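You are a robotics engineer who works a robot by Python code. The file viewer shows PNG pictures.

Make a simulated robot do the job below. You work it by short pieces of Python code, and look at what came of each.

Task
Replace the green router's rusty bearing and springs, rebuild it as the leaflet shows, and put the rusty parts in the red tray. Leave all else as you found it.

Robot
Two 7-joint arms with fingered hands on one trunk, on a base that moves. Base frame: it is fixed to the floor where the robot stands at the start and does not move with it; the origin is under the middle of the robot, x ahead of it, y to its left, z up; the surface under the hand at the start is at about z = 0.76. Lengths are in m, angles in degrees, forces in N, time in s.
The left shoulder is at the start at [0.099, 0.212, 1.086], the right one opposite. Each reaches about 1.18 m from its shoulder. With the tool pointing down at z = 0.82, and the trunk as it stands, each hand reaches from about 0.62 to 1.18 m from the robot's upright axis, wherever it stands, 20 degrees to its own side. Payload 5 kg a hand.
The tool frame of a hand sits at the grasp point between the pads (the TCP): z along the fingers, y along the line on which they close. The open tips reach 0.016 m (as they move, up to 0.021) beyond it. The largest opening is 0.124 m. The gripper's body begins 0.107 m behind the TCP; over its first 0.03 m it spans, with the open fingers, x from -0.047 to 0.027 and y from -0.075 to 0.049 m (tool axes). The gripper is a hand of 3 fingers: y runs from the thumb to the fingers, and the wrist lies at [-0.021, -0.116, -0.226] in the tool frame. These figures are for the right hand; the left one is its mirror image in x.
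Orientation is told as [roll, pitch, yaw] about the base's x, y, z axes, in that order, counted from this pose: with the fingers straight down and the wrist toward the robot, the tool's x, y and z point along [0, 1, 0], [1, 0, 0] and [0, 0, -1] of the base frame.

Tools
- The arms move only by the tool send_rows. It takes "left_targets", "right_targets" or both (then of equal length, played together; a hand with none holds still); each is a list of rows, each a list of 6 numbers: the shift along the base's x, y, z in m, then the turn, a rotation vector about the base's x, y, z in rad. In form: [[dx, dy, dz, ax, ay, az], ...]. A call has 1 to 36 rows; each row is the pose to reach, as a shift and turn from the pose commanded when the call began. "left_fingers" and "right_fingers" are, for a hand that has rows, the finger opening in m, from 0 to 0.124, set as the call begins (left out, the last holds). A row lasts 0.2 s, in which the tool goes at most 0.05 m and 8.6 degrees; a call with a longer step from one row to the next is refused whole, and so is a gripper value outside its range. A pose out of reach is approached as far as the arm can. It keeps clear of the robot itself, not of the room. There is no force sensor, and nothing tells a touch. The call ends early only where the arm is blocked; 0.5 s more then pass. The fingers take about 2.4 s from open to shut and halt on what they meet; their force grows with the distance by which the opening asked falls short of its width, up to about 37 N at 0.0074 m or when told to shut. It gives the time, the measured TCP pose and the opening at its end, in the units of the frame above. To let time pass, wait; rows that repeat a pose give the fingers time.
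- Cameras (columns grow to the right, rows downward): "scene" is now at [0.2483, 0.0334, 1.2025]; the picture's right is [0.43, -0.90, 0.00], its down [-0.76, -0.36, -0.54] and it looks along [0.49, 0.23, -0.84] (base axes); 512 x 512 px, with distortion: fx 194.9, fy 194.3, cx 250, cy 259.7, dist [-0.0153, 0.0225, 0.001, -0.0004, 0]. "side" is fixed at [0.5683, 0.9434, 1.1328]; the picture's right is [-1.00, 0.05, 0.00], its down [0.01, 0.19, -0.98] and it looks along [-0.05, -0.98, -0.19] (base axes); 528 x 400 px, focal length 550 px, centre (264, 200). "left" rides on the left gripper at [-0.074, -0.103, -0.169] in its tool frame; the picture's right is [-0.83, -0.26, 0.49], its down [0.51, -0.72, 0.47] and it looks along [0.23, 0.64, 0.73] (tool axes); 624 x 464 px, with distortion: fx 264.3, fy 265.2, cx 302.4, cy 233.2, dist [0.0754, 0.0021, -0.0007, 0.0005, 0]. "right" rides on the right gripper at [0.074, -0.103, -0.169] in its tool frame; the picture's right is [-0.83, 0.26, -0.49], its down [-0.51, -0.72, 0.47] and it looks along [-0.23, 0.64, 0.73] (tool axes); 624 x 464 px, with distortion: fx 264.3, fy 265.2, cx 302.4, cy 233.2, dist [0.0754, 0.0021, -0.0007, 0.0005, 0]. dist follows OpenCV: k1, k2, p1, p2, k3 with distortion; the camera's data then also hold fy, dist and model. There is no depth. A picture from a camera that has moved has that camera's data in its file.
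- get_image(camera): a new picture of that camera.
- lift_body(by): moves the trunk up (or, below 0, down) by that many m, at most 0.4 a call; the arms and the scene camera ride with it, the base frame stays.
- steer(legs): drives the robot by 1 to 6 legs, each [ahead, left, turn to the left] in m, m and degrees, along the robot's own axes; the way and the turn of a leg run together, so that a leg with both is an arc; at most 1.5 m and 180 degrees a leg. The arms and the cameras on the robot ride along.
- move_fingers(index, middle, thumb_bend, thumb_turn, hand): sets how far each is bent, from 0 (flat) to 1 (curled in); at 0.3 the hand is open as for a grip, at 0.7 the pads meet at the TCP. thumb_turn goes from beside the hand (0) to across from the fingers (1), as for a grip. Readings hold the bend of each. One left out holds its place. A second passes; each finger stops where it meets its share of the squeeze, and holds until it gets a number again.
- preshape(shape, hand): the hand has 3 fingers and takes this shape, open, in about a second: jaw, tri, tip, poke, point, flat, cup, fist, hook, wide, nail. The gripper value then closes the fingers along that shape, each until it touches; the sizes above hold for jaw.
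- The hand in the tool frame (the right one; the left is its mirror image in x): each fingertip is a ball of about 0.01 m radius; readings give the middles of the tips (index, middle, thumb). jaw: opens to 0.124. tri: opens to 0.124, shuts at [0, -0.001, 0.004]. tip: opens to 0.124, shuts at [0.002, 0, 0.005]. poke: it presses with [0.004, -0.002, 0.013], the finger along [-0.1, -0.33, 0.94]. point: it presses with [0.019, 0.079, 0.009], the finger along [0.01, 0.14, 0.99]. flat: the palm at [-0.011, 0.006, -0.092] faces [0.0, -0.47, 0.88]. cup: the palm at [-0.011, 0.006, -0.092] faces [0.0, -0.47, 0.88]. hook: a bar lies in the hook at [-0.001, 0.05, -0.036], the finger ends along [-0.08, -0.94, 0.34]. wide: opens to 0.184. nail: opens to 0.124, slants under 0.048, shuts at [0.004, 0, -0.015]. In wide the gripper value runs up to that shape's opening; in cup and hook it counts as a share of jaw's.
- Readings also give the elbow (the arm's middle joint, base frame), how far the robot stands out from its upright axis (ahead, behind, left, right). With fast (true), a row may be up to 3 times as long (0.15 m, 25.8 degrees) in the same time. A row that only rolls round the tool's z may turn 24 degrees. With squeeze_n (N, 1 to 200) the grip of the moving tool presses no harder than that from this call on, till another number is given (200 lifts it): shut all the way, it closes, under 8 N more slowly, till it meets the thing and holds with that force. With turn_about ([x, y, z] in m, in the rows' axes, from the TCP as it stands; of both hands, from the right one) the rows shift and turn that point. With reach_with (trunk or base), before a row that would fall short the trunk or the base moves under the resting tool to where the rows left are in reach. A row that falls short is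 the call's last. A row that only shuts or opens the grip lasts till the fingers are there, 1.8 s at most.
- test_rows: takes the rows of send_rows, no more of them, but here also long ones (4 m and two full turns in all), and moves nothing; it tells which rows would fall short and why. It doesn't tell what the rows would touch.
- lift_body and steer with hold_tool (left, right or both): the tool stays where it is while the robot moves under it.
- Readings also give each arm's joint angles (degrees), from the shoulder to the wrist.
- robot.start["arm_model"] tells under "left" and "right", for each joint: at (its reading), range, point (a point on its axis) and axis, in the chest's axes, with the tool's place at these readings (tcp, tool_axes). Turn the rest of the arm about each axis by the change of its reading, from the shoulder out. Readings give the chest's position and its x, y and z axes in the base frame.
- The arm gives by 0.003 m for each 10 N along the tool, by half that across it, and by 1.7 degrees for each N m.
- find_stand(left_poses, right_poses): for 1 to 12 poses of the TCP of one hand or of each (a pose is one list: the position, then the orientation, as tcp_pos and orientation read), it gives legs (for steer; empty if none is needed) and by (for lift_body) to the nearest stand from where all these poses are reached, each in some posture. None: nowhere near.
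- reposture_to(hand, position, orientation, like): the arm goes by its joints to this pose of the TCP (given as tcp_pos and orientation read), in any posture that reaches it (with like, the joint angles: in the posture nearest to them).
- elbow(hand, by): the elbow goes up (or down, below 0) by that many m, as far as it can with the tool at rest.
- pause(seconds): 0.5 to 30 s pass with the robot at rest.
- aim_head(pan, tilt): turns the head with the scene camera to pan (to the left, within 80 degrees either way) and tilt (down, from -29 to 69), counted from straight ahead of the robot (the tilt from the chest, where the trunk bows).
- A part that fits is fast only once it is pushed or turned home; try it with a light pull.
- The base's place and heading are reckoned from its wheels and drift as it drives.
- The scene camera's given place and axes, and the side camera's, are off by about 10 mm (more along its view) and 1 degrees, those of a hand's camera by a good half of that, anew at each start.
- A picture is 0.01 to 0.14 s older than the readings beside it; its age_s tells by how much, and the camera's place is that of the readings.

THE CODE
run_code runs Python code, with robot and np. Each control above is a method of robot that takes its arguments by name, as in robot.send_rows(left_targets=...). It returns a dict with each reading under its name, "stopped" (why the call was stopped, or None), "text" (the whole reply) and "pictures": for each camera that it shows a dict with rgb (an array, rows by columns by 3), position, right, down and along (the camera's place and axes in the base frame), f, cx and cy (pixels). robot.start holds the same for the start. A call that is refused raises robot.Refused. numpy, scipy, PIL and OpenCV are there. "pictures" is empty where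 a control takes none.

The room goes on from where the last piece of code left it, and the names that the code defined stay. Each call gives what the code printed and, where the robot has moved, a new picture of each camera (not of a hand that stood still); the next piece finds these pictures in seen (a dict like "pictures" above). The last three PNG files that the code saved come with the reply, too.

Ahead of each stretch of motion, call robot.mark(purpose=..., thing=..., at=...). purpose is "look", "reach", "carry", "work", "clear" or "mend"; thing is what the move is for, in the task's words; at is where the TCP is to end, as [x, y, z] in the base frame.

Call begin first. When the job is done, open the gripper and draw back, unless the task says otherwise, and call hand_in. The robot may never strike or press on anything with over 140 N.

Request:
begin()

```text
The code runs in /workdir/runs/start0.
clock: 0.0
left_tcp_pos: [0.5876, 0.426, 1.0964]
left_orientation: [0.1, 0.0, 0.0]
left_gripper_width: 0.1236
left_shape: jaw
left_bend: [0.3, 0.3, 0.3, 0.97]
left_fingertips: [[-0.0085, 0.071, 0.0037], [0.0157, 0.0711, 0.0049], [0.0, -0.0712, 0.0018]]
left_joint angles: [86.0, 72.1, -7.5, 123.3, 78.4, -104.4, 35.1]
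left_elbow: [0.2395, 0.6651, 1.0143]
right_tcp_pos: [0.6696, -0.182, 1.0691]
right_orientation: [0.0, -0.2, -0.1]
right_gripper_width: 0.1235
right_shape: jaw
right_bend: [0.3, 0.3, 0.3, 0.97]
right_fingertips: [[0.0096, 0.0706, 0.003], [-0.0163, 0.0708, 0.0047], [0.0005, -0.0716, 0.0022]]
right_joint angles: [114.0, 47.3, -45.0, 123.5, -114.6, 109.9, -121.1]
right_elbow: [0.4372, -0.5434, 1.0376]
trunk travel left (down, up): [-0.275, 0.288]
robot x, y, heading: [0.0052, -0.003, -0.2]
stands out: [0.765, 0.297, 0.758, 0.639]
chest position: [0.0828, 0.0008, 1.0985]
chest axes: [[0.8074, 0.0, -0.59], [0.0, 1.0, 0.0], [0.59, 0.0, 0.8074]]
head pan, tilt: [25.3, 57.2]
at 0 s; pictures: scene, right, left, side
```

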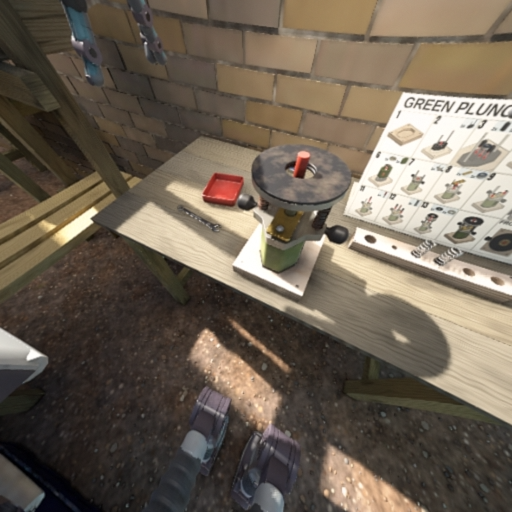

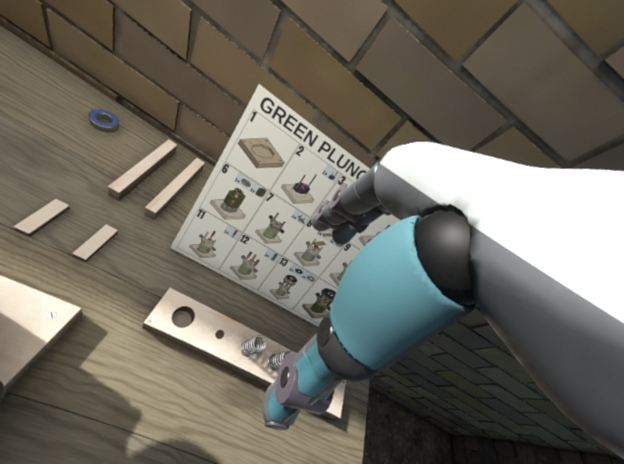

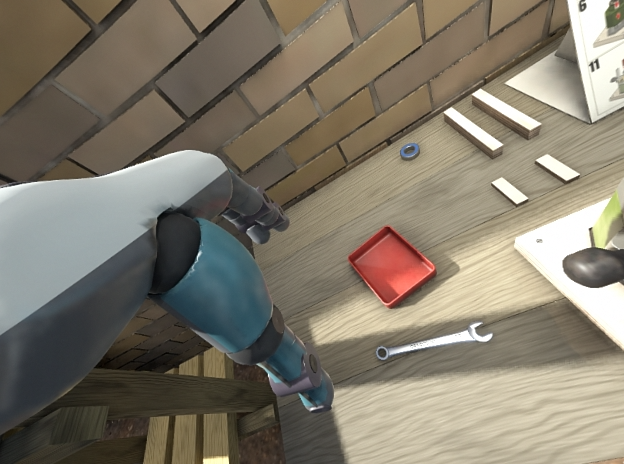

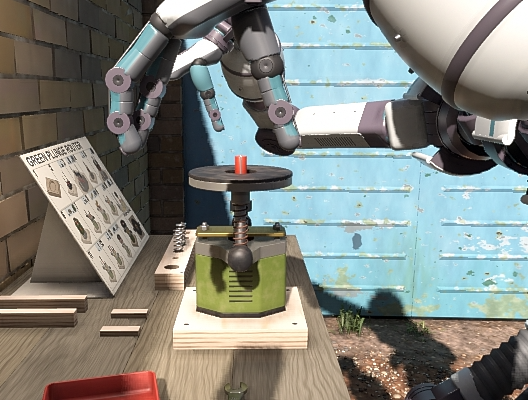

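```python
import cv2, os, json
from PIL import Image
print(robot.start.keys())
P=robot.start['pictures']
for k,v in P.items():
    print(k,{a:(b if a!='rgb' else b.shape) for a,b in v.items()})
def crop(p,box,s=4,name='c.png'):
    im=p['rgb'] if isinstance(p,dict) else p
    x0,y0,x1,y1=box
    c=cv2.resize(im[y0:y1,x0:x1],None,fx=s,fy=s,interpolation=cv2.INTER_CUBIC)
    Image.fromarray(c).save(name)
crop(P['scene'],(190,80,512,320),4,'a.png')
crop(P['right'],(140,70,400,420),4,'b.png')
crop(P['side'],(0,120,330,400),4,'c.png')
print(robot.start['arm_model'])
print([m for m in dir(robot) if not m.startswith('_')])
```

```text
dict_keys(['stopped', 'text', 'clock', 'left_tcp_pos', 'left_orientation', 'left_gripper_width', 'left_shape', 'left_bend', 'left_fingertips', 'left_joint angles', 'left_elbow', 'right_tcp_pos', 'right_orientation', 'right_gripper_width', 'right_shape', 'right_bend', 'right_fingertips', 'right_joint angles', 'right_elbow', 'trunk travel left (down, up)', 'robot x, y, heading', 'stands out', 'chest position', 'chest axes', 'head pan, tilt', 'pictures', 'arm_model'])
scene {'position': array([0.2483, 0.0334, 1.2025]), 'right': array([ 0.4281, -0.9037,  0.    ]), 'down': array([-0.7593, -0.3597, -0.5423]), 'along': array([ 0.4901,  0.2322, -0.8402]), 'f': 194.9, 'cx': 250.0, 'cy': 259.7, 'fy': 194.3, 'dist': array([-0.0153,  0.0225,  0.001 , -0.0004,  0.    ]), 'model': 'radial', 'age_s': 0.048, 'rgb': (512, 512, 3)}
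right {'position': array([ 0.5663, -0.109 ,  1.2379]), 'right': array([ 0.2603, -0.8304,  0.4926]), 'down': array([-0.7208, -0.5066, -0.4731]), 'along': array([ 0.6424, -0.2319, -0.7304]), 'f': 264.3, 'cx': 302.4, 'cy': 233.2, 'fy': 265.2, 'dist': array([ 0.0754,  0.0021, -0.0007,  0.0005,  0.    ]), 'model': 'radial', 'age_s': 0.03, 'rgb': (464, 624, 3)}
left {'position': array([0.4852, 0.3521, 1.2655]), 'right': array([-0.2614, -0.8304, -0.492 ]), 'down': array([-0.7232,  0.5061, -0.47  ]), 'along': array([ 0.6393,  0.233 , -0.7328]), 'f': 264.3, 'cx': 302.4, 'cy': 233.2, 'fy': 265.2, 'dist': array([ 0.0754,  0.0021, -0.0007,  0.0005,  0.    ]), 'model': 'radial', 'age_s': 0.014, 'rgb': (464, 624, 3)}
side {'position': array([0.5683, 0.9434, 1.1328]), 'right': array([-0.9988,  0.0484,  0.    ]), 'down': array([ 0.0093,  0.1928, -0.9812]), 'along': array([-0.0475, -0.98  , -0.193 ]), 'f': 549.5, 'cx': 264.0, 'cy': 200.0, 'age_s': 0.033, 'rgb': (400, 528, 3)}
{'left': {'at': [86.02, 72.08, -7.46, 123.33, 78.37, -104.41, 35.07], 'range': [[-66.0, 170.0], [-23.0, 147.0], [-147.0, 147.0], [2.0, 144.0], [-164.0, 164.0], [-115.0, 115.0], [-172.0, 172.0]], 'point': [[0.02, 0.1279, 0.0], [0.02, 0.2117, 0.0], [0.0641, 0.3483, -0.0031], [0.1738, 0.6655, 0.025], [0.1856, 0.6146, 0.1611], [0.1831, 0.4476, 0.4107], [0.2357, 0.4476, 0.3947]], 'axis': [[0.0, -1.0, 0.0], [0.0694, 0.0, 0.9976], [-0.307, -0.9515, 0.0214], [0.9321, -0.3051, -0.1949], [0.0083, 0.5562, -0.831], [-0.1666, -0.8186, -0.5496], [-0.957, 0.0001, 0.29]], 'slides': [False, False, False, False, False, False, False], 'tcp': [0.4096, 0.4262, 0.2968], 'tool_axes': [[0.0, 1.0, -0.0003], [0.8076, 0.0001, 0.5898], [0.5898, -0.0002, -0.8076]]}, 'right': {'at': [113.97, 47.33, -44.97, 123.46, -114.56, 109.88, -121.14], 'range':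 [[-66.0, 170.0], [-23.0, 147.0], [-147.0, 147.0], [2.0, 144.0], [-164.0, 164.0], [-115.0, 115.0], [-172.0, 172.0]], 'point': [[0.02, -0.128, 0.0], [0.02, -0.2117, 0.0], [0.1089, -0.3173, 0.0395], [0.323, -0.5463, 0.1625], [0.3191, -0.4451, 0.2674], [0.2635, -0.2033, 0.4366], [0.3162, -0.2033, 0.4208]], 'axis': [[0.0, -1.0, 0.0], [0.4062, 0.0, -0.9138], [0.6194, -0.7353, 0.2753], [-0.7624, -0.4796, 0.4344], [-0.1852, 0.805, 0.5636], [-0.247, 0.517, -0.8196], [0.9574, 0.0, -0.2886]], 'slides': [False, False, False, False, False, False, False], 'tcp': [0.4902, -0.182, 0.3231], 'tool_axes': [[0.0, 1.0, -0.0002], [0.8067, 0.0001, 0.591], [0.591, -0.0001, -0.8067]]}}
['Refused', 'start']
at 0 s; pictures: a.png, b.png, c.png
```

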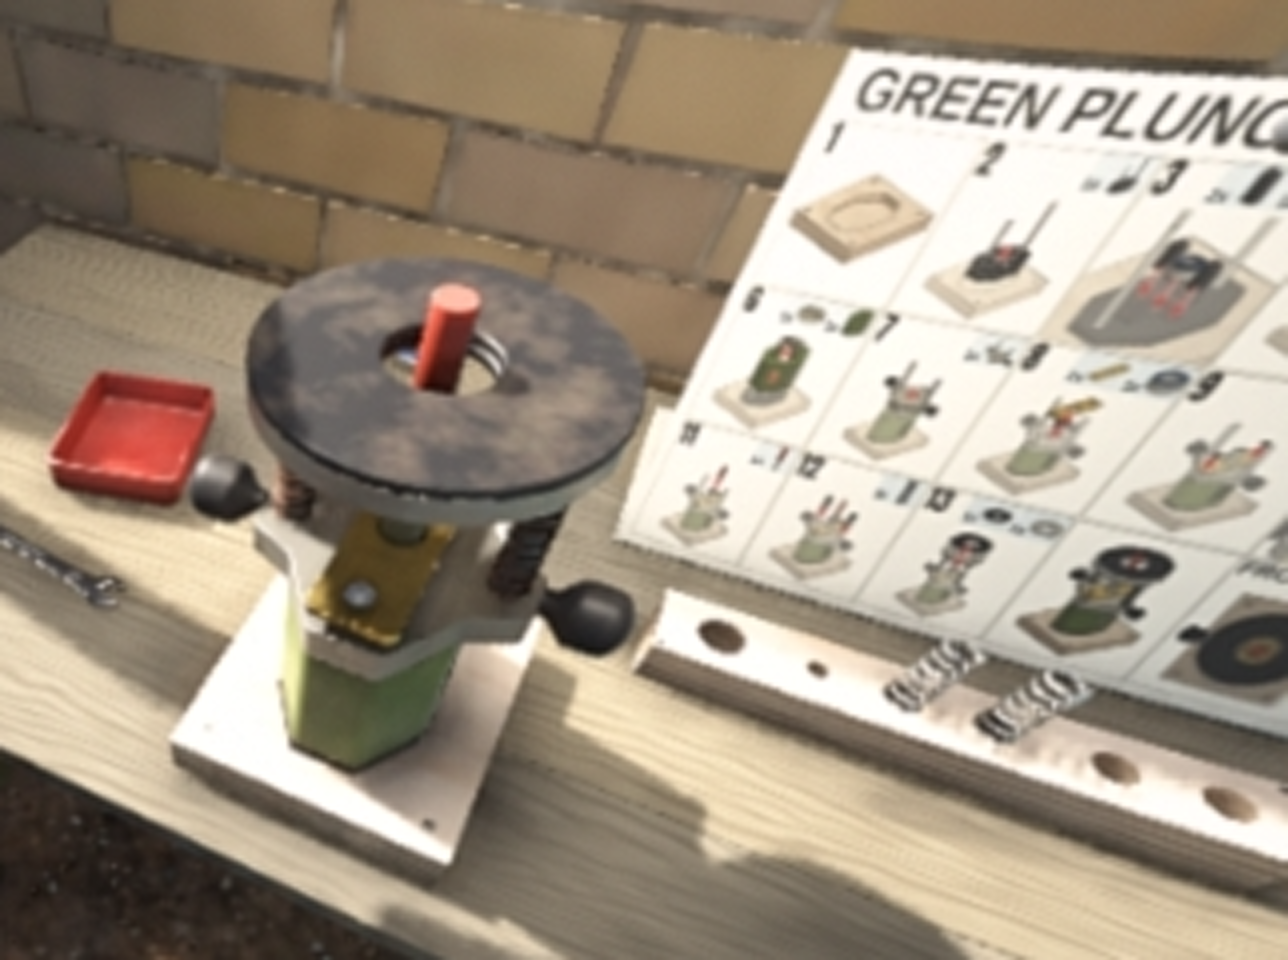

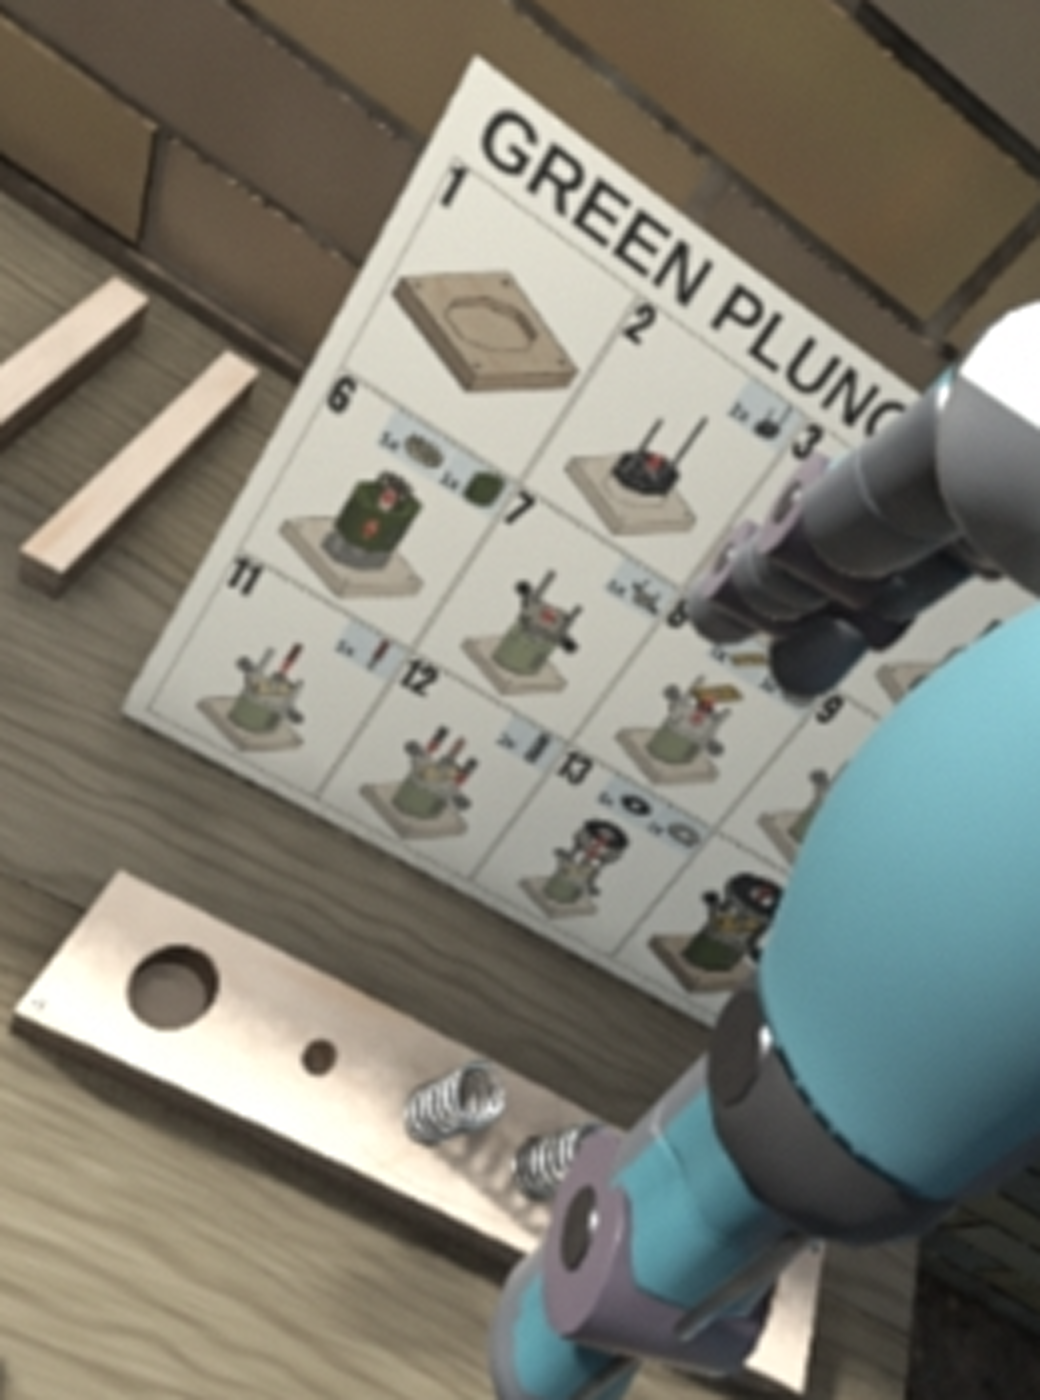

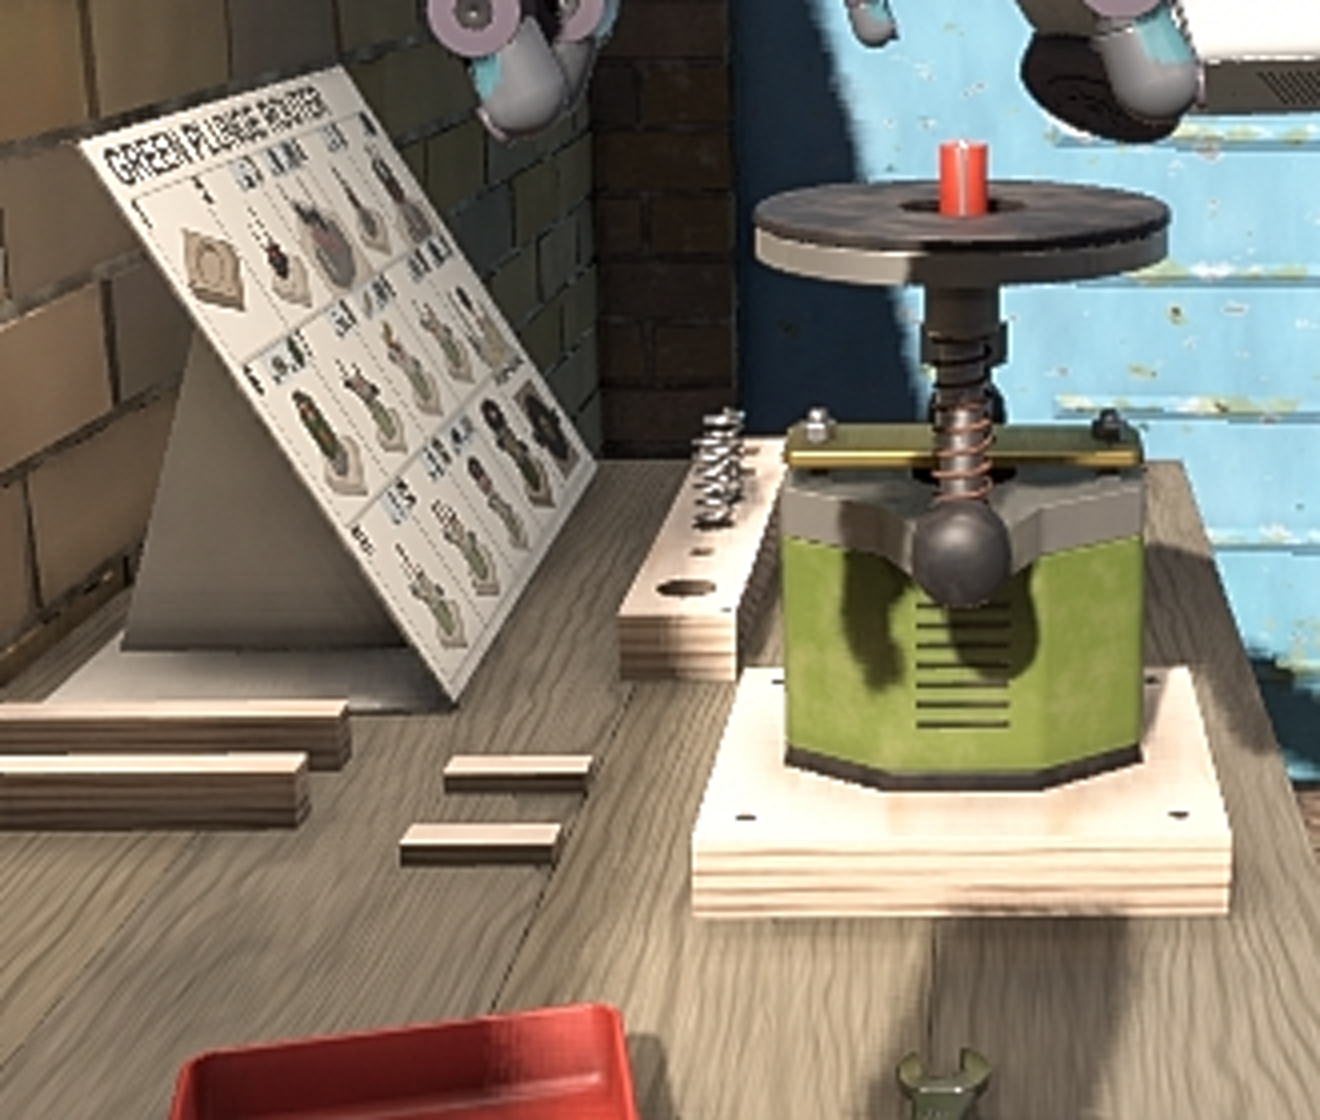

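```python
from scipy.spatial.transform import Rotation as Rot
from scipy.optimize import least_squares
np.set_printoptions(precision=4,suppress=True,linewidth=160)
def Kd(p):
    K=np.array([[p['f'],0,p['cx']],[0,p.get('fy',p['f']),p['cy']],[0,0,1.]])
    d=np.array(p.get('dist',np.zeros(5)),float)
    return K,d
def Rc(p):
    M=np.array([p['right'],p['down'],p['along']],float)
    U,_,Vt=np.linalg.svd(M); return U@Vt
def proj(p,X):
    X=np.atleast_2d(np.array(X,float)); K,d=Kd(p)
    Y=(X-p['position'])@Rc(p).T
    x=Y[:,0]/Y[:,2];y=Y[:,1]/Y[:,2];r2=x*x+y*y
    g=1+d[0]*r2+d[1]*r2**2+d[4]*r2**3
    xd=x*g+2*d[2]*x*y+d[3]*(r2+2*x*x); yd=y*g+d[2]*(r2+2*y*y)+2*d[3]*x*y
    return np.stack([K[0,0]*xd+K[0,2],K[1,1]*yd+K[1,2]],1)
def ray(p,uv):
    K,d=Kd(p)
    n=cv2.undistortPointsIter(np.array(uv,float).reshape(-1,1,2),K,d,None,None,(3,100,1e-10)).reshape(-1,2)
    v=np.c_[n,np.ones(len(n))]@Rc(p)
    return v/np.linalg.norm(v,axis=1,keepdims=True)
def onz(p,uv,z):
    v=ray(p,uv); t=(z-p['position'][2])/v[:,2]
    return p['position']+v*t[:,None]
def tri(obs):
    A=np.zeros((3,3));b=np.zeros(3)
    for p,uv in obs:
        v=ray(p,uv)[0];M=np.eye(3)-np.outer(v,v);A+=M;b+=M@p['position']
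    X=np.linalg.solve(A,b)
    return X,[ (proj(p,X)[0]-uv).round(1) for p,uv in obs]
def ortho(p,O,U,V,w,h,res):
    # image of the plane O+u*U+v*V
    nu,nv=int(w/res),int(h/res)
    uu,vv=np.meshgrid(np.arange(nu)*res,np.arange(nv)*res)
    X=np.array(O)+uu.reshape(-1,1)*np.array(U)+vv.reshape(-1,1)*np.array(V)
    m=proj(p,X).astype(np.float32).reshape(nv,nu,2)
    return cv2.remap(p['rgb'],m[...,0],m[...,1],cv2.INTER_CUBIC)
def crop(p,box,s=4,name='c.png',grid=True,pts=None,gam=1.0):
    im=p['rgb'] if isinstance(p,dict) else p
    x0,y0,x1,y1=[int(b) for b in box]
    x0=max(x0,0);y0=max(y0,0)
    c=cv2.resize(im[y0:y1,x0:x1],None,fx=s,fy=s,interpolation=cv2.INTER_CUBIC).copy()
    if gam!=1: c=(255*(c/255.)**gam).astype(np.uint8)
    if grid:
        st=10 if s>=6 else 20
        for u in range((x0//st+1)*st,x1,st):
            X=int((u-x0+.5)*s); cv2.line(c,(X,0),(X,8),(255,255,0),1); cv2.putText(c,str(u),(X-12,20),0,0.4,(255,255,0),1)
        for v in range((y0//st+1)*st,y1,st):
            Y=int((v-y0+.5)*s); cv2.line(c,(0,Y),(8,Y),(255,255,0),1); cv2.putText(c,str(v),(10,Y+4),0,0.4,(255,255,0),1)
    if pts is not None:
        for u,v in pts:
            if np.isfinite(u) and abs(u)<1e4 and abs(v)<1e4: cv2.circle(c,(int((u-x0+.5)*s),int((v-y0+.5)*s)),1,(0,255,0),-1)
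    if name: Image.fromarray(c).save(name)
    return c
H={'start':P}
robot.mark(purpose='look',thing='leaflet',at=[0.6696,-0.182,1.0691])
r=robot.aim_head(pan=-8,tilt=42)
print(r['text'])
H['head1']=r['pictures']
print(r['pictures'].keys())
```

```text
clock: 1.4
left_tcp_pos: [0.5876, 0.426, 1.0964]
left_orientation: [0.1, 0.0, 0.0]
left_gripper_width: 0.1236
left_shape: jaw
left_bend: [0.3, 0.3, 0.3, 0.97]
left_fingertips: [[-0.0085, 0.071, 0.0037], [0.0157, 0.0711, 0.0049], [0.0, -0.0712, 0.0018]]
left_joint angles: [86.0, 72.1, -7.5, 123.3, 78.4, -104.4, 35.1]
left_elbow: [0.2395, 0.6651, 1.0143]
right_tcp_pos: [0.6696, -0.182, 1.0691]
right_orientation: [0.0, -0.2, -0.1]
right_gripper_width: 0.1235
right_shape: jaw
right_bend: [0.3, 0.3, 0.3, 0.97]
right_fingertips: [[0.0096, 0.0706, 0.003], [-0.0163, 0.0708, 0.0047], [0.0005, -0.0716, 0.0022]]
right_joint angles: [114.0, 47.3, -45.0, 123.5, -114.6, 109.9, -121.1]
right_elbow: [0.4399, -0.5461, 1.0429]
trunk travel left (down, up): [-0.275, 0.288]
robot x, y, heading: [0.0052, -0.003, -0.2]
stands out: [0.765, 0.297, 0.758, 0.639]
chest position: [0.0828, 0.0008, 1.0985]
chest axes: [[0.8074, 0.0, -0.59], [0.0, 1.0, 0.0], [0.59, 0.0, 0.8074]]
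head pan, tilt: [-8.0, 42.1]
dict_keys([])
at 1 s; pictures: scene, side
```

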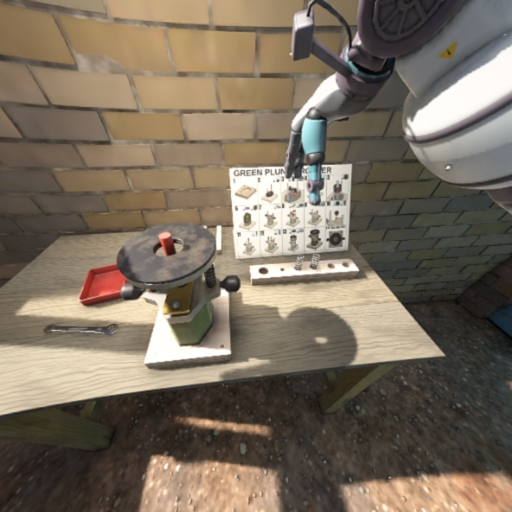

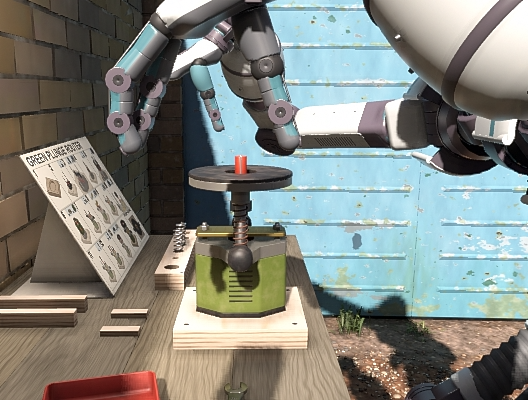

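```python
H['head1']=dict(seen)
S0=P['scene'];S1=seen['scene'];SD=P['side'];L0=P['left'];R0=P['right']
print({a:b for a,b in S1.items() if a!='rgb'})
crop(S1,(100,150,380,380),5,'a.png')
crop(L0,(330,0,624,400),3,'b.png')
crop(SD,(160,140,320,360),6,'c.png')
```

```text
{'position': array([ 0.2716, -0.0131,  1.2253]), 'right': array([-0.1386, -0.9904,  0.    ]), 'down': array([-0.664 ,  0.0929, -0.742 ]), 'along': array([ 0.7348, -0.1028, -0.6704]), 'f': 194.9, 'cx': 250.0, 'cy': 259.7, 'fy': 194.3, 'dist': array([-0.0153,  0.0225,  0.001 , -0.0004,  0.    ]), 'model': 'radial', 'age_s': 0.037}
at 1 s; pictures: a.png, b.png, c.png
```

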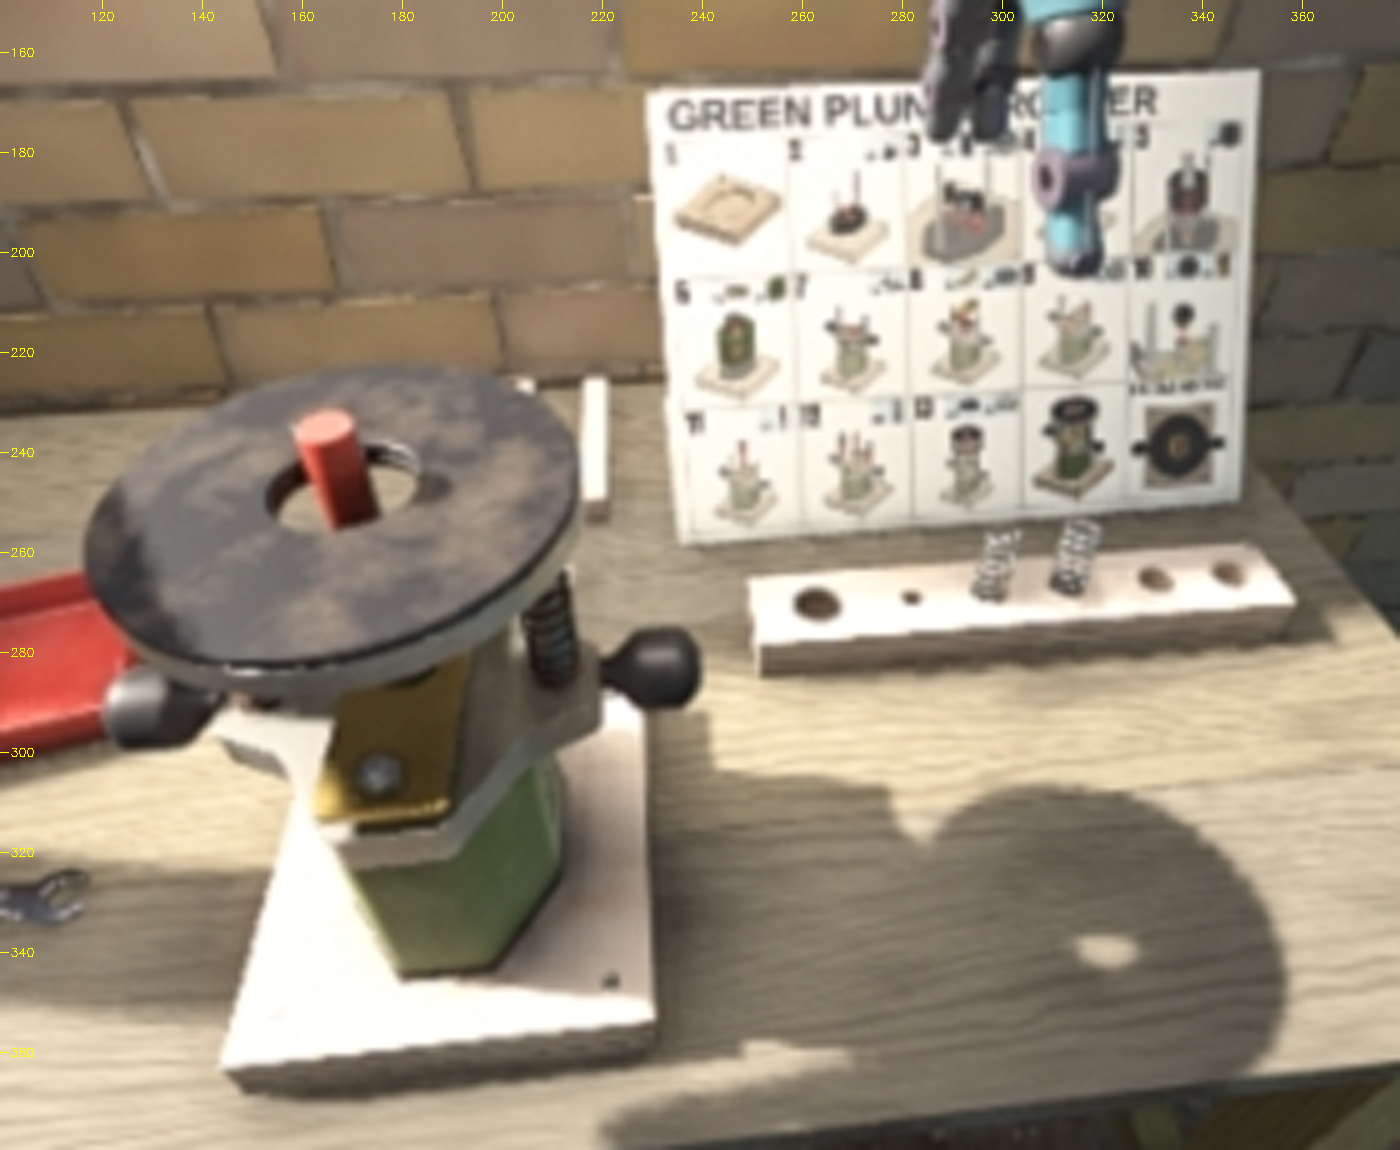

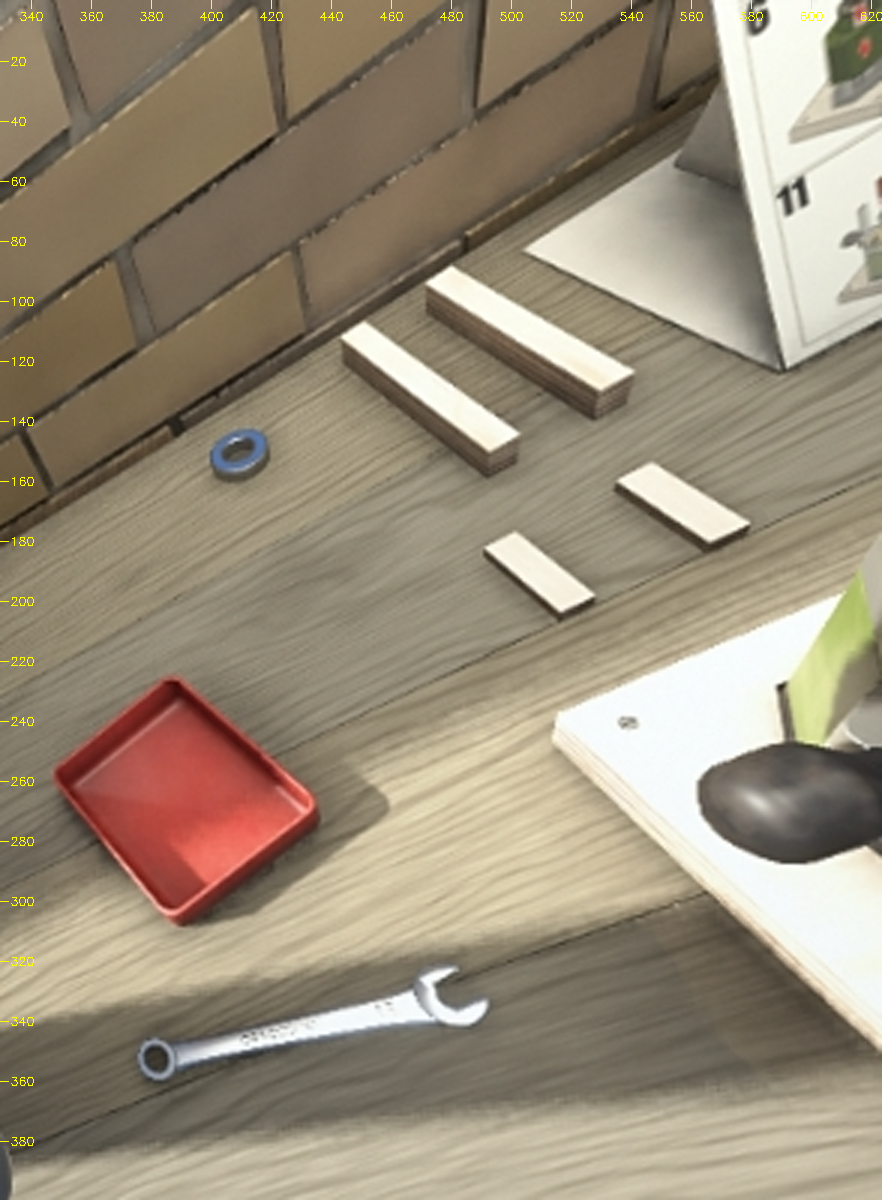

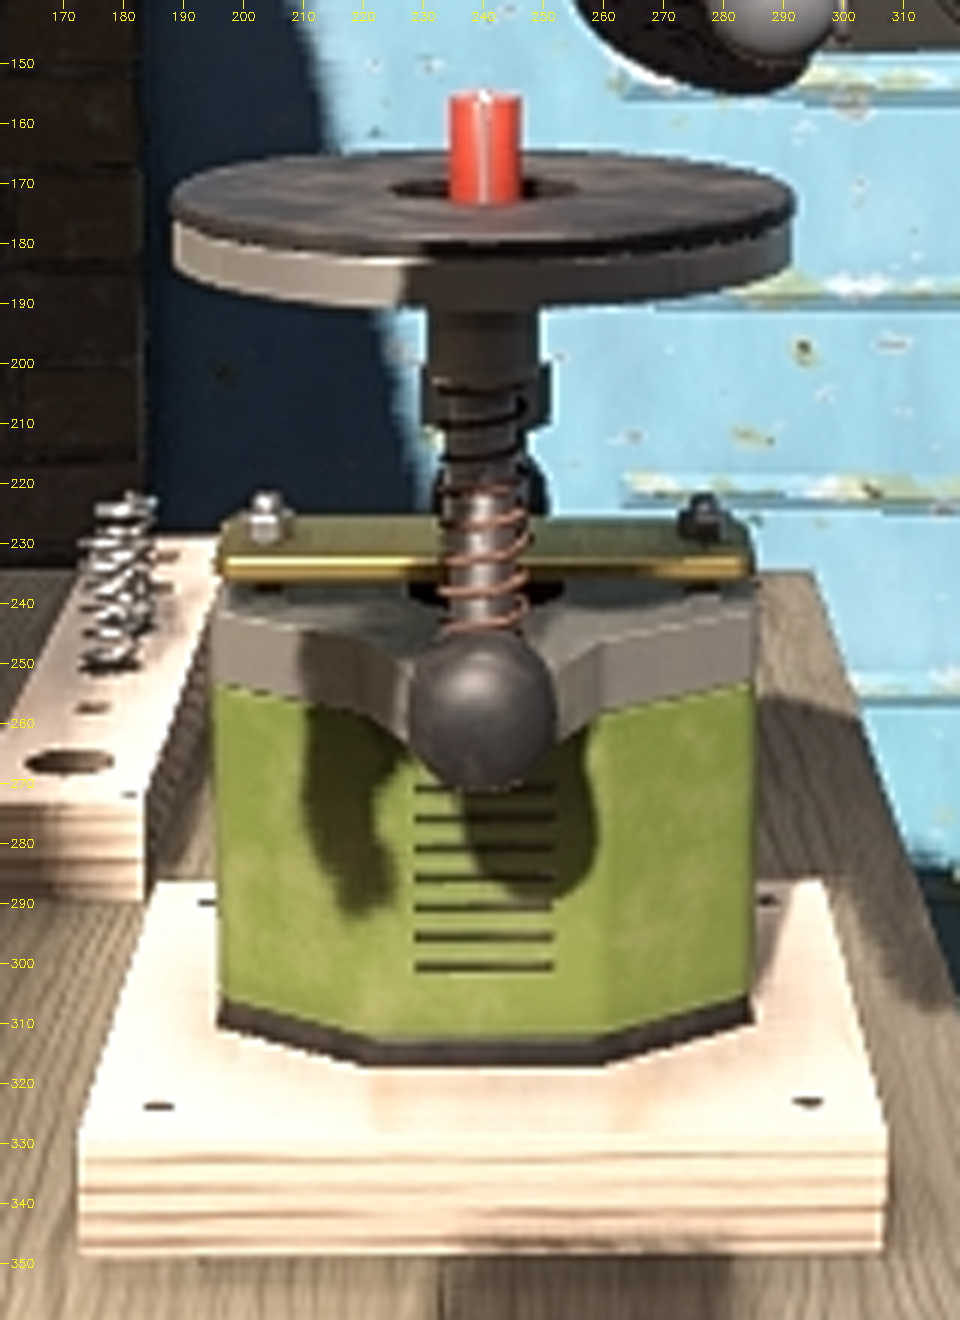

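```python
def c2(box,s,X,Y): return (box[0]+X/s-.5,box[1]+Y/s-.5)
print('bit top',tri([(SD,(240.2,155)),(S1,(164.5,235)),(S0,(303.3,154.5))]))
print('leaflet TL',tri([(SD,c2((0,120),4,78,146)),(S1,c2((100,150),5,646,90)),(R0,c2((140,70),4,474,55)),(S0,c2((190,80),4,852,48))]))
print('leaflet BL',tri([(SD,c2((0,120),4,455,706)),(S1,c2((100,150),5,680,545)),(R0,c2((140,70),4,122,712)),(S0,c2((190,80),4,612,540)),(L0,c2((330,0),3,787,368))]))
print('leaflet TR',tri([(SD,c2((0,120),4,340,65)),(S1,c2((100,150),5,1260,70))]))
print('leaflet BR',tri([(SD,c2((0,120),4,598,465)),(S1,c2((100,150),5,1240,500))]))
print('big hole',tri([(SD,(171,266.3)),(S1,c2((100,150),5,817,603)),(R0,c2((140,70),4,173,986)),(S0,c2((190,80),4,721,635))]))
print('small hole',tri([(SD,(174.6,257.3)),(S1,c2((100,150),5,912,597)),(R0,c2((140,70),4,319,1057)),(S0,c2((190,80),4,817,668))]))
print('near nut',tri([(SD,(276.5,224)),(S1,c2((100,150),5,379,774)),(S0,c2((190,80),4,360,595))]))
print('bearing',tri([(L0,c2((330,0),3,239,450)),(R0,(104,119))]))
print('stand corner',tri([(L0,c2((330,0),3,558,713)),(SD,(172.5,328.5))]))
print(onz(L0,[c2((330,0),3,*q) for q in [(157,1058),(455,995),(172,680),(57,772),(178,922),(318,808)]],0.765))
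for k,(p) in enumerate([S0,S1]):
    pass
a=ortho(L0,[1.15,0.7,0.76],[0,-1,0],[-1,0,0],1.2,0.75,0.001)
b=ortho(S1,[1.15,0.7,0.76],[0,-1,0],[-1,0,0],1.2,0.75,0.001)
Image.fromarray(np.vstack([a,b])).save('a.png')
```

```text
bit top (array([0.563 , 0.0907, 1.0354]), [array([0.7, 0.7]), array([ 1.3, -0.4]), array([-1. , -0.9])])
leaflet TL (array([ 0.9521, -0.0392,  1.0228]), [array([-0.1, -0.3]), array([0.4, 0. ]), array([0.2, 1.9]), array([-0.8, -1. ])])
leaflet BL (array([ 0.7994, -0.0359,  0.7565]), [array([1.1, 2.2]), array([ 0.5, -0.1]), array([ 0.7, -1.7]), array([-0.3, -1.4]), array([3.8, 0.3])])
leaflet TR (array([ 0.9529, -0.4701,  1.0214]), [array([0.4, 1.1]), array([ 0.1, -0.9])])
leaflet BR (array([ 0.7986, -0.4657,  0.758 ]), [array([1.4, 1.7]), array([ 0.1, -1.5])])
big hole (array([ 0.6971, -0.1164,  0.7879]), [array([3.1, 1.3]), array([ 0.8, -0.2]), array([ 1.6, -2.9]), array([-0.5, -1. ])])
small hole (array([ 0.696 , -0.1783,  0.7869]), [array([3.3, 1.6]), array([ 0.9, -0.4]), array([ 1.2, -3.2]), array([-0.4, -1. ])])
near nut (array([0.5031, 0.0922, 0.9231]), [array([2.5, 1.7]), array([ 1.4, -1.5]), array([-0.3, -1.4])])
bearing (array([0.9654, 0.192 , 0.7685]), [array([0.4, 0.6]), array([ 0.4, -0.8])])
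stand corner (array([0.6659, 0.1832, 0.7923]), [array([0., 0.]), array([-0., -0.])])
[[0.5981 0.4496 0.765 ]
 [0.5727 0.3003 0.765 ]
 [0.8138 0.3273 0.765 ]
 [0.7933 0.4298 0.765 ]
 [0.6602 0.403  0.765 ]
 [0.6853 0.299  0.765 ]]
at 1 s; pictures: a.png
```

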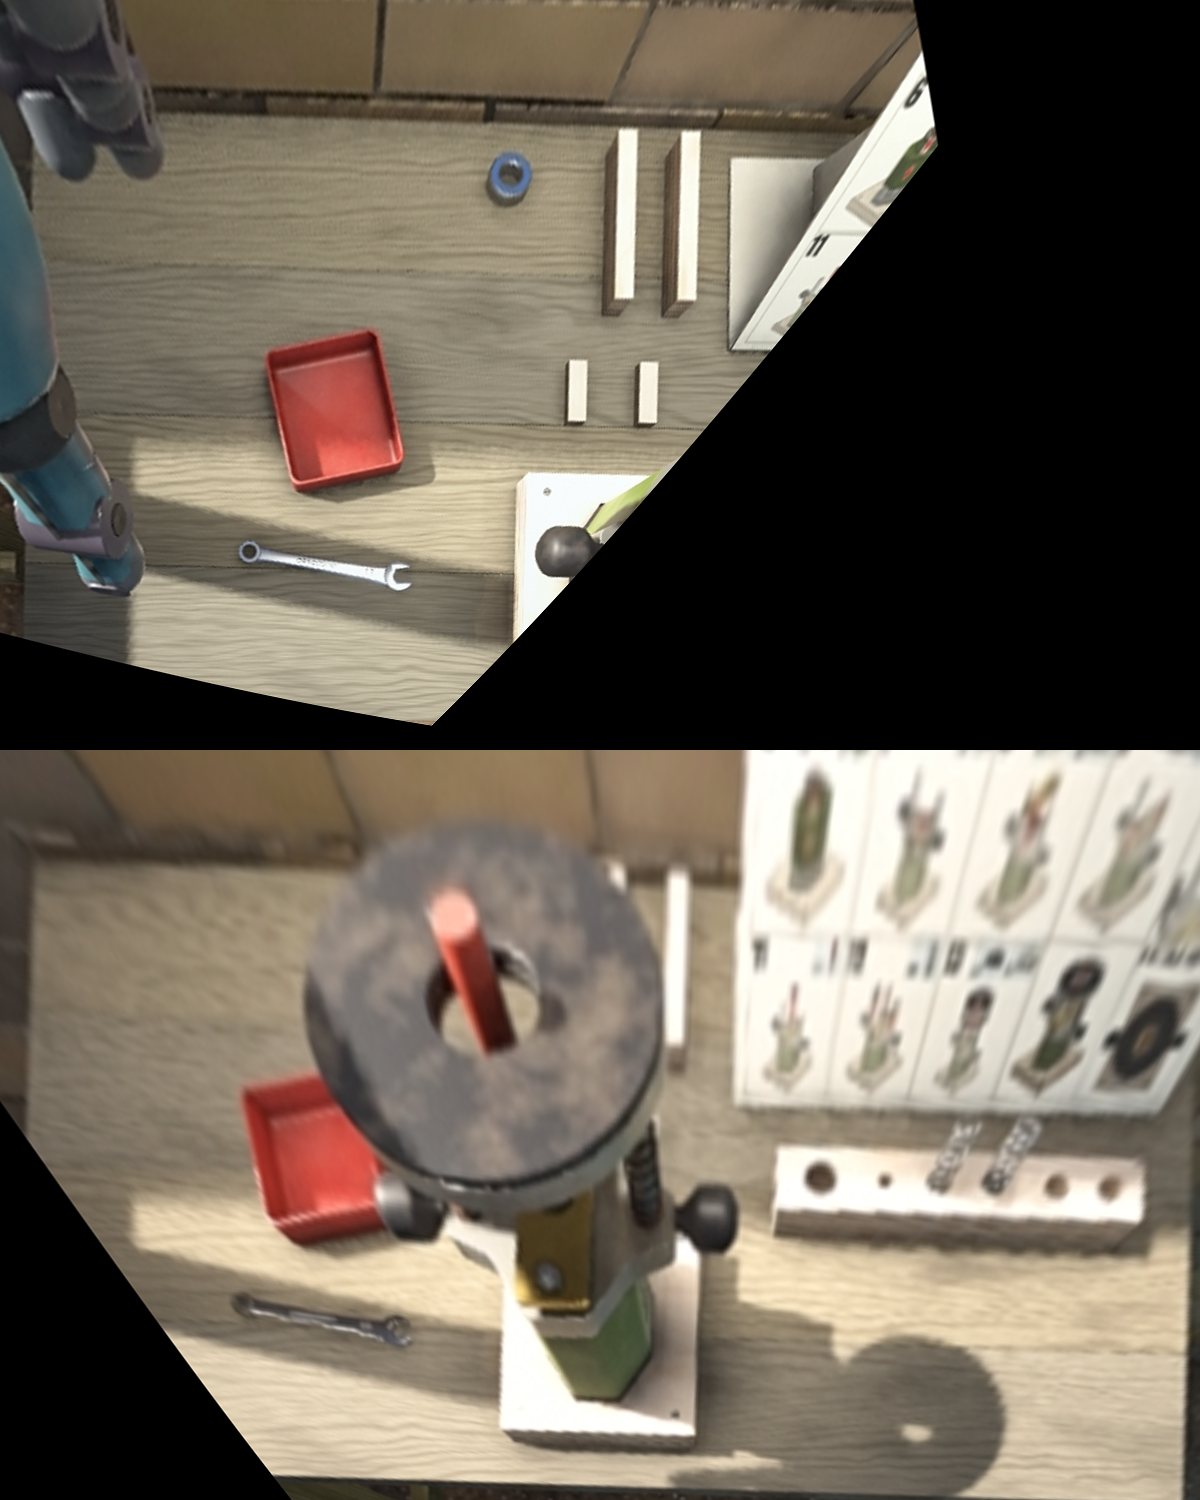

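```python
from scipy.spatial.transform import Slerp
RT0=np.array([[0,1,0],[1,0,0],[0,0,-1.]]).T
def Rof(o): return Rot.from_euler('xyz',o,degrees=True).as_matrix()@RT0
def Oof(R): return Rot.from_matrix(R@RT0.T).as_euler('xyz',degrees=True)
last=dict(r)
CMD={h:[np.array(r[h+'_tcp_pos'],float),Rof(r[h+'_orientation'])] for h in('left','right')}
# camera mounts from the readings
MNT={}
for h in('left','right'):
    p=P[h];Rt=Rof(robot.start[h+'_orientation']);t=np.array(robot.start[h+'_tcp_pos'])
    MNT[h]=(Rt.T@(p['position']-t),Rc(p)@Rt)
print(MNT)
def camat(h,pos,R):
    c=dict(P[h]);c['position']=np.array(pos)+R@MNT[h][0];M=MNT[h][1]@R.T
    c['right'],c['down'],c['along']=M;return c
def path(h,wps,v=0.035,w=6.5,ease=True):
    # wps: list of (pos,R or orientation or None); gives absolute poses per row
    ps=[CMD[h][0]];Rs=[CMD[h][1]]
    for q in wps:
        p,o=q[0],q[1]
        ps.append(np.array(p,float) if p is not None else ps[-1])
        Rs.append(Rs[-1] if o is None else (np.array(o) if np.ndim(o)==2 else Rof(o)))
    L=[0]
    for i in range(1,len(ps)):
        vi=wps[i-1][2] if len(wps[i-1])>2 else v
        a=np.degrees(Rot.from_matrix(Rs[i]@Rs[i-1].T).magnitude())
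        L.append(L[-1]+max(np.linalg.norm(ps[i]-ps[i-1])/vi,a/w,1e-3))
    L=np.array(L);T=L[-1]
    if ease and T>2:
        n=int(np.ceil(T))+2
        wt=np.ones(n);wt[0]=wt[-1]=0.35;wt[1]=wt[-2]=0.7
        s=np.cumsum(wt)/wt.sum()*T
    else:
        n=max(1,int(np.ceil(T-1e-6)));s=np.arange(1,n+1)/n*T
    s=np.minimum(s,T)
    sl=Slerp(L,Rot.from_matrix(np.array(Rs)))
    ps=np.array(ps)
    return [(np.array([np.interp(x,L,ps[:,k]) for k in range(3)]),sl(x).as_matrix()) for x in s]
def rows_of(h,poses):
    p0,R0_=CMD[h]
    return [[float(x) for x in np.r_[p-p0,Rot.from_matrix(R@R0_.T).as_rotvec()]] for p,R in poses]
def show(r,hs=('left','right')):
    print('t',r.get('clock'),'stopped',r.get('stopped'))
    for h in hs:
        e=np.array(r[h+'_tcp_pos'])-CMD[h][0]
        ea=np.degrees(Rot.from_matrix(Rof(r[h+'_orientation'])@CMD[h][1].T).as_rotvec())
        print(h,r[h+'_tcp_pos'],r[h+'_orientation'],'w',r[h+'_gripper_width'],'err mm',(e*1000).round(1),'deg',ea.round(1),'\n   tips',r[h+'_fingertips'],'q',r[h+'_joint angles'])
def send(L=None,Rr=None,lf=None,rf=None,quiet=False,**kw):
    global last
    n=max(len(L or []),len(Rr or []))
    seq={}
    if L: seq['left']=list(L)+[L[-1]]*(n-len(L))
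    if Rr: seq['right']=list(Rr)+[Rr[-1]]*(n-len(Rr))
    for i in range(0,n,36):
        a=dict(kw)
        for h in seq: a[h+'_targets']=rows_of(h,seq[h][i:i+36])
        if i==0:
            if lf is not None: a['left_fingers']=float(lf)
            if rf is not None: a['right_fingers']=float(rf)
        r=robot.send_rows(**a);last=r
        if r['stopped']:
            print('STOPPED',r['text'])
            for h in seq: CMD[h]=[np.array(r[h+'_tcp_pos'],float),Rof(r[h+'_orientation'])]
            return r
        for h in seq:
            q=seq[h][i:i+36][-1];CMD[h]=[q[0].copy(),q[1].copy()]
    if not quiet: show(r,tuple(seq))
    return r
def go(h,wps,f=None,v=0.035,w=6.5,ease=True,**kw):
    ps=path(h,wps,v,w,ease)
    return send(L=ps,lf=f,**kw) if h=='left' else send(Rr=ps,rf=f,**kw)
def test(h,wps,v=0.08,w=15):
    ps=path(h,wps,v,w,False)
    t=robot.test_rows(**{h+'_targets':rows_of(h,ps)})
    return t['text']
LTL=np.array([0.952,-0.039,1.022]);LU=np.array([0,-1.,0]);LV=np.array([-0.5,0,-0.866])
leaf0=ortho(S1,LTL,LU,LV,0.43,0.306,0.001)
mask=np.zeros((464,624),np.uint8)
cv2.fillPoly(mask,[np.array([(308,222),(380,158),(400,140),(624,170),(624,464),(590,464),(465,315),(360,385),(330,415),(285,432),(260,420),(275,370),(322,315),(345,250)])],255)
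def simview(pos,o):
    c=camat('right',pos,Rof(o))
    uu,vv=np.meshgrid(np.arange(430)*.001,np.arange(306)*.001)
    X=LTL+uu.reshape(-1,1)*LU+vv.reshape(-1,1)*LV
    m=proj(c,X).reshape(306,430,2)
    vis=cv2.remap(255-mask,m[...,0].astype(np.float32),m[...,1].astype(np.float32),0)
    J=np.abs(np.gradient(m[...,0],axis=1)*np.gradient(m[...,1],axis=0)-np.gradient(m[...,0],axis=0)*np.gradient(m[...,1],axis=1))**.5
    print(pos,o,'cam',c['position'],'px/mm',J[160,[215,300,380]],J[255,[130,215,300,380]])
    return (leaf0*(vis[...,None]/255.)).astype(np.uint8)
ims=[simview(*a) for a in [([0.76,-0.53,0.87],[0,-10,20]),([0.80,-0.55,0.86],[0,-15,30]),([0.83,-0.55,0.87],[0,-15,40]),([0.78,-0.52,0.86],[0,-20,15])]]
Image.fromarray(np.vstack([np.hstack(ims[:2]),np.hstack(ims[2:])])).save('a.png')
```

```text
{'left': (array([-0.0736, -0.1024, -0.1692]), array([[-0.8313, -0.2614,  0.4906],
       [ 0.5053, -0.7232,  0.4709],
       [ 0.2317,  0.6393,  0.7332]])), 'right': (array([ 0.0728, -0.1028, -0.1692]), array([[-0.83  ,  0.2635, -0.4917],
       [-0.5079, -0.7216,  0.4706],
       [-0.2308,  0.6403,  0.7327]]))}
[0.76, -0.53, 0.87] [0, -10, 20] cam [ 0.6123 -0.5063  1.0187] px/mm [0.9689 0.9357 0.9231] [0.9456 0.9013 0.8733 0.8629]
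[0.8, -0.55, 0.86] [0, -15, 30] cam [ 0.6396 -0.5585  0.9968] px/mm [0.8423 0.8771 0.9259] [0.7942 0.8179 0.8521 0.8997]
[0.83, -0.55, 0.87] [0, -15, 40] cam [ 0.6736 -0.5862  1.0068] px/mm [0.7161 0.7938 0.8914] [0.633  0.692  0.767  0.8613]
[0.78, -0.52, 0.86] [0, -20, 15] cam [ 0.6119 -0.4896  0.9838] px/mm [1.0674 1.0023 0.9674] [1.1943 1.094  1.0259 0.9894]
at 1 s; pictures: a.png
```

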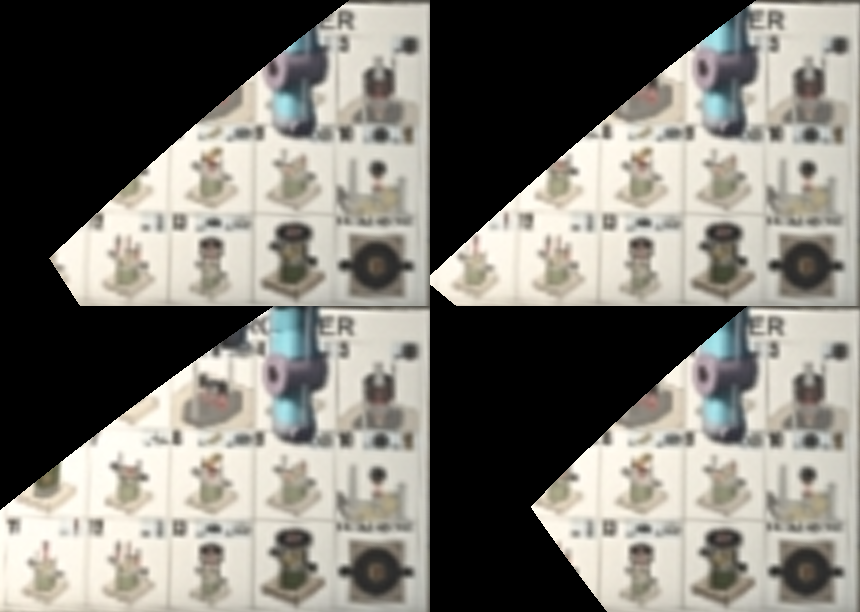

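```python
dist=cv2.distanceTransform(np.pad(255-mask,1),cv2.DIST_L2,5)[1:-1,1:-1]
uu,vv=np.meshgrid([0.175,0.215,0.3,0.36,0.42],[0.122,0.21,0.295])
XP=LTL+uu.reshape(-1,1)*LU+vv.reshape(-1,1)*LV
HP=np.array([[0.009,0.081,0.012],[-0.026,0.081,0.012],[0.02,0.09,-0.03],[-0.03,0.09,-0.03],[0,-0.08,0.012],[0,0.07,-0.07],[0.074,-0.103,-0.169]])
LN=np.array([-0.866,0,0.5])
def clear(pos,R):
    X=pos+HP@R.T
    d=X-LTL
    u=np.clip(d@LU,0,0.43);v=np.clip(d@LV,0,0.306)
    dl=np.linalg.norm(d-u[:,None]*LU-v[:,None]*LV,axis=1)
    behind=((d@LN)<0)&(X[:,1]>-0.52)
    dl[behind]=-0.01
    return min(dl.min(),(X[:,2]-0.81).min(),(1.02-X[:,0]).min())
rng=np.random.default_rng(0);best=[]
def score(x):
    pos=x[:3];R=Rof(x[3:]);c=camat('right',pos,R)
    if clear(pos,R)<0.035: return -1
    if abs(x[3])>30 or x[4]<-45 or abs(x[5])>45: return -1
    m=proj(c,XP)
    if (m<0).any() or (m[:,0]>623).any() or (m[:,1]>463).any(): return -1
    if dist[m[:,1].astype(int),m[:,0].astype(int)].min()<3: return -1
    a=proj(c,XP+0.001*LU)-m;b=proj(c,XP+0.001*LV)-m
    return np.mean([np.linalg.svd(np.array([i,j]))[1][1] for i,j in zip(a,b)])
x=np.array([0.78,-0.52,0.86,0,-20,30.]);s=score(x)
for i in range(12000):
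    y=x+rng.normal(size=6)*np.array([.02,.02,.02,5,5,5])*rng.choice([2,1,.3]);t=score(y)
    if t>s: x,s=y,t
print(x,s)
Image.fromarray(simview(x[:3],x[3:])).save('a.png')
print(test('right',[(x[:3],x[3:])]))
```

```text
[  0.8062  -0.5433   0.8897  -0.5409 -15.7557  21.2231] 0.9665822891205448
[ 0.8062 -0.5433  0.8897] [ -0.5409 -15.7557  21.2231] cam [ 0.6443 -0.5263  1.0239] px/mm [0.9977 0.9715 0.9659] [1.0317 0.9908 0.9669 0.9627]
right hand would fall short: row 5, 6 (row 5: joint 7 at its end (1 is at the shoulder); short by 0.01 m and 1.0 degrees; another posture of the arm reaches the last pose; with reach_with the robot looks for a place from which the rows are in reach)
right fingertips at the last pose, as now bent (base frame): [[0.867, -0.51, 0.906], [0.877, -0.533, 0.905], [0.742, -0.568, 0.869]]
at 1 s; pictures: scene, side, a.png
```

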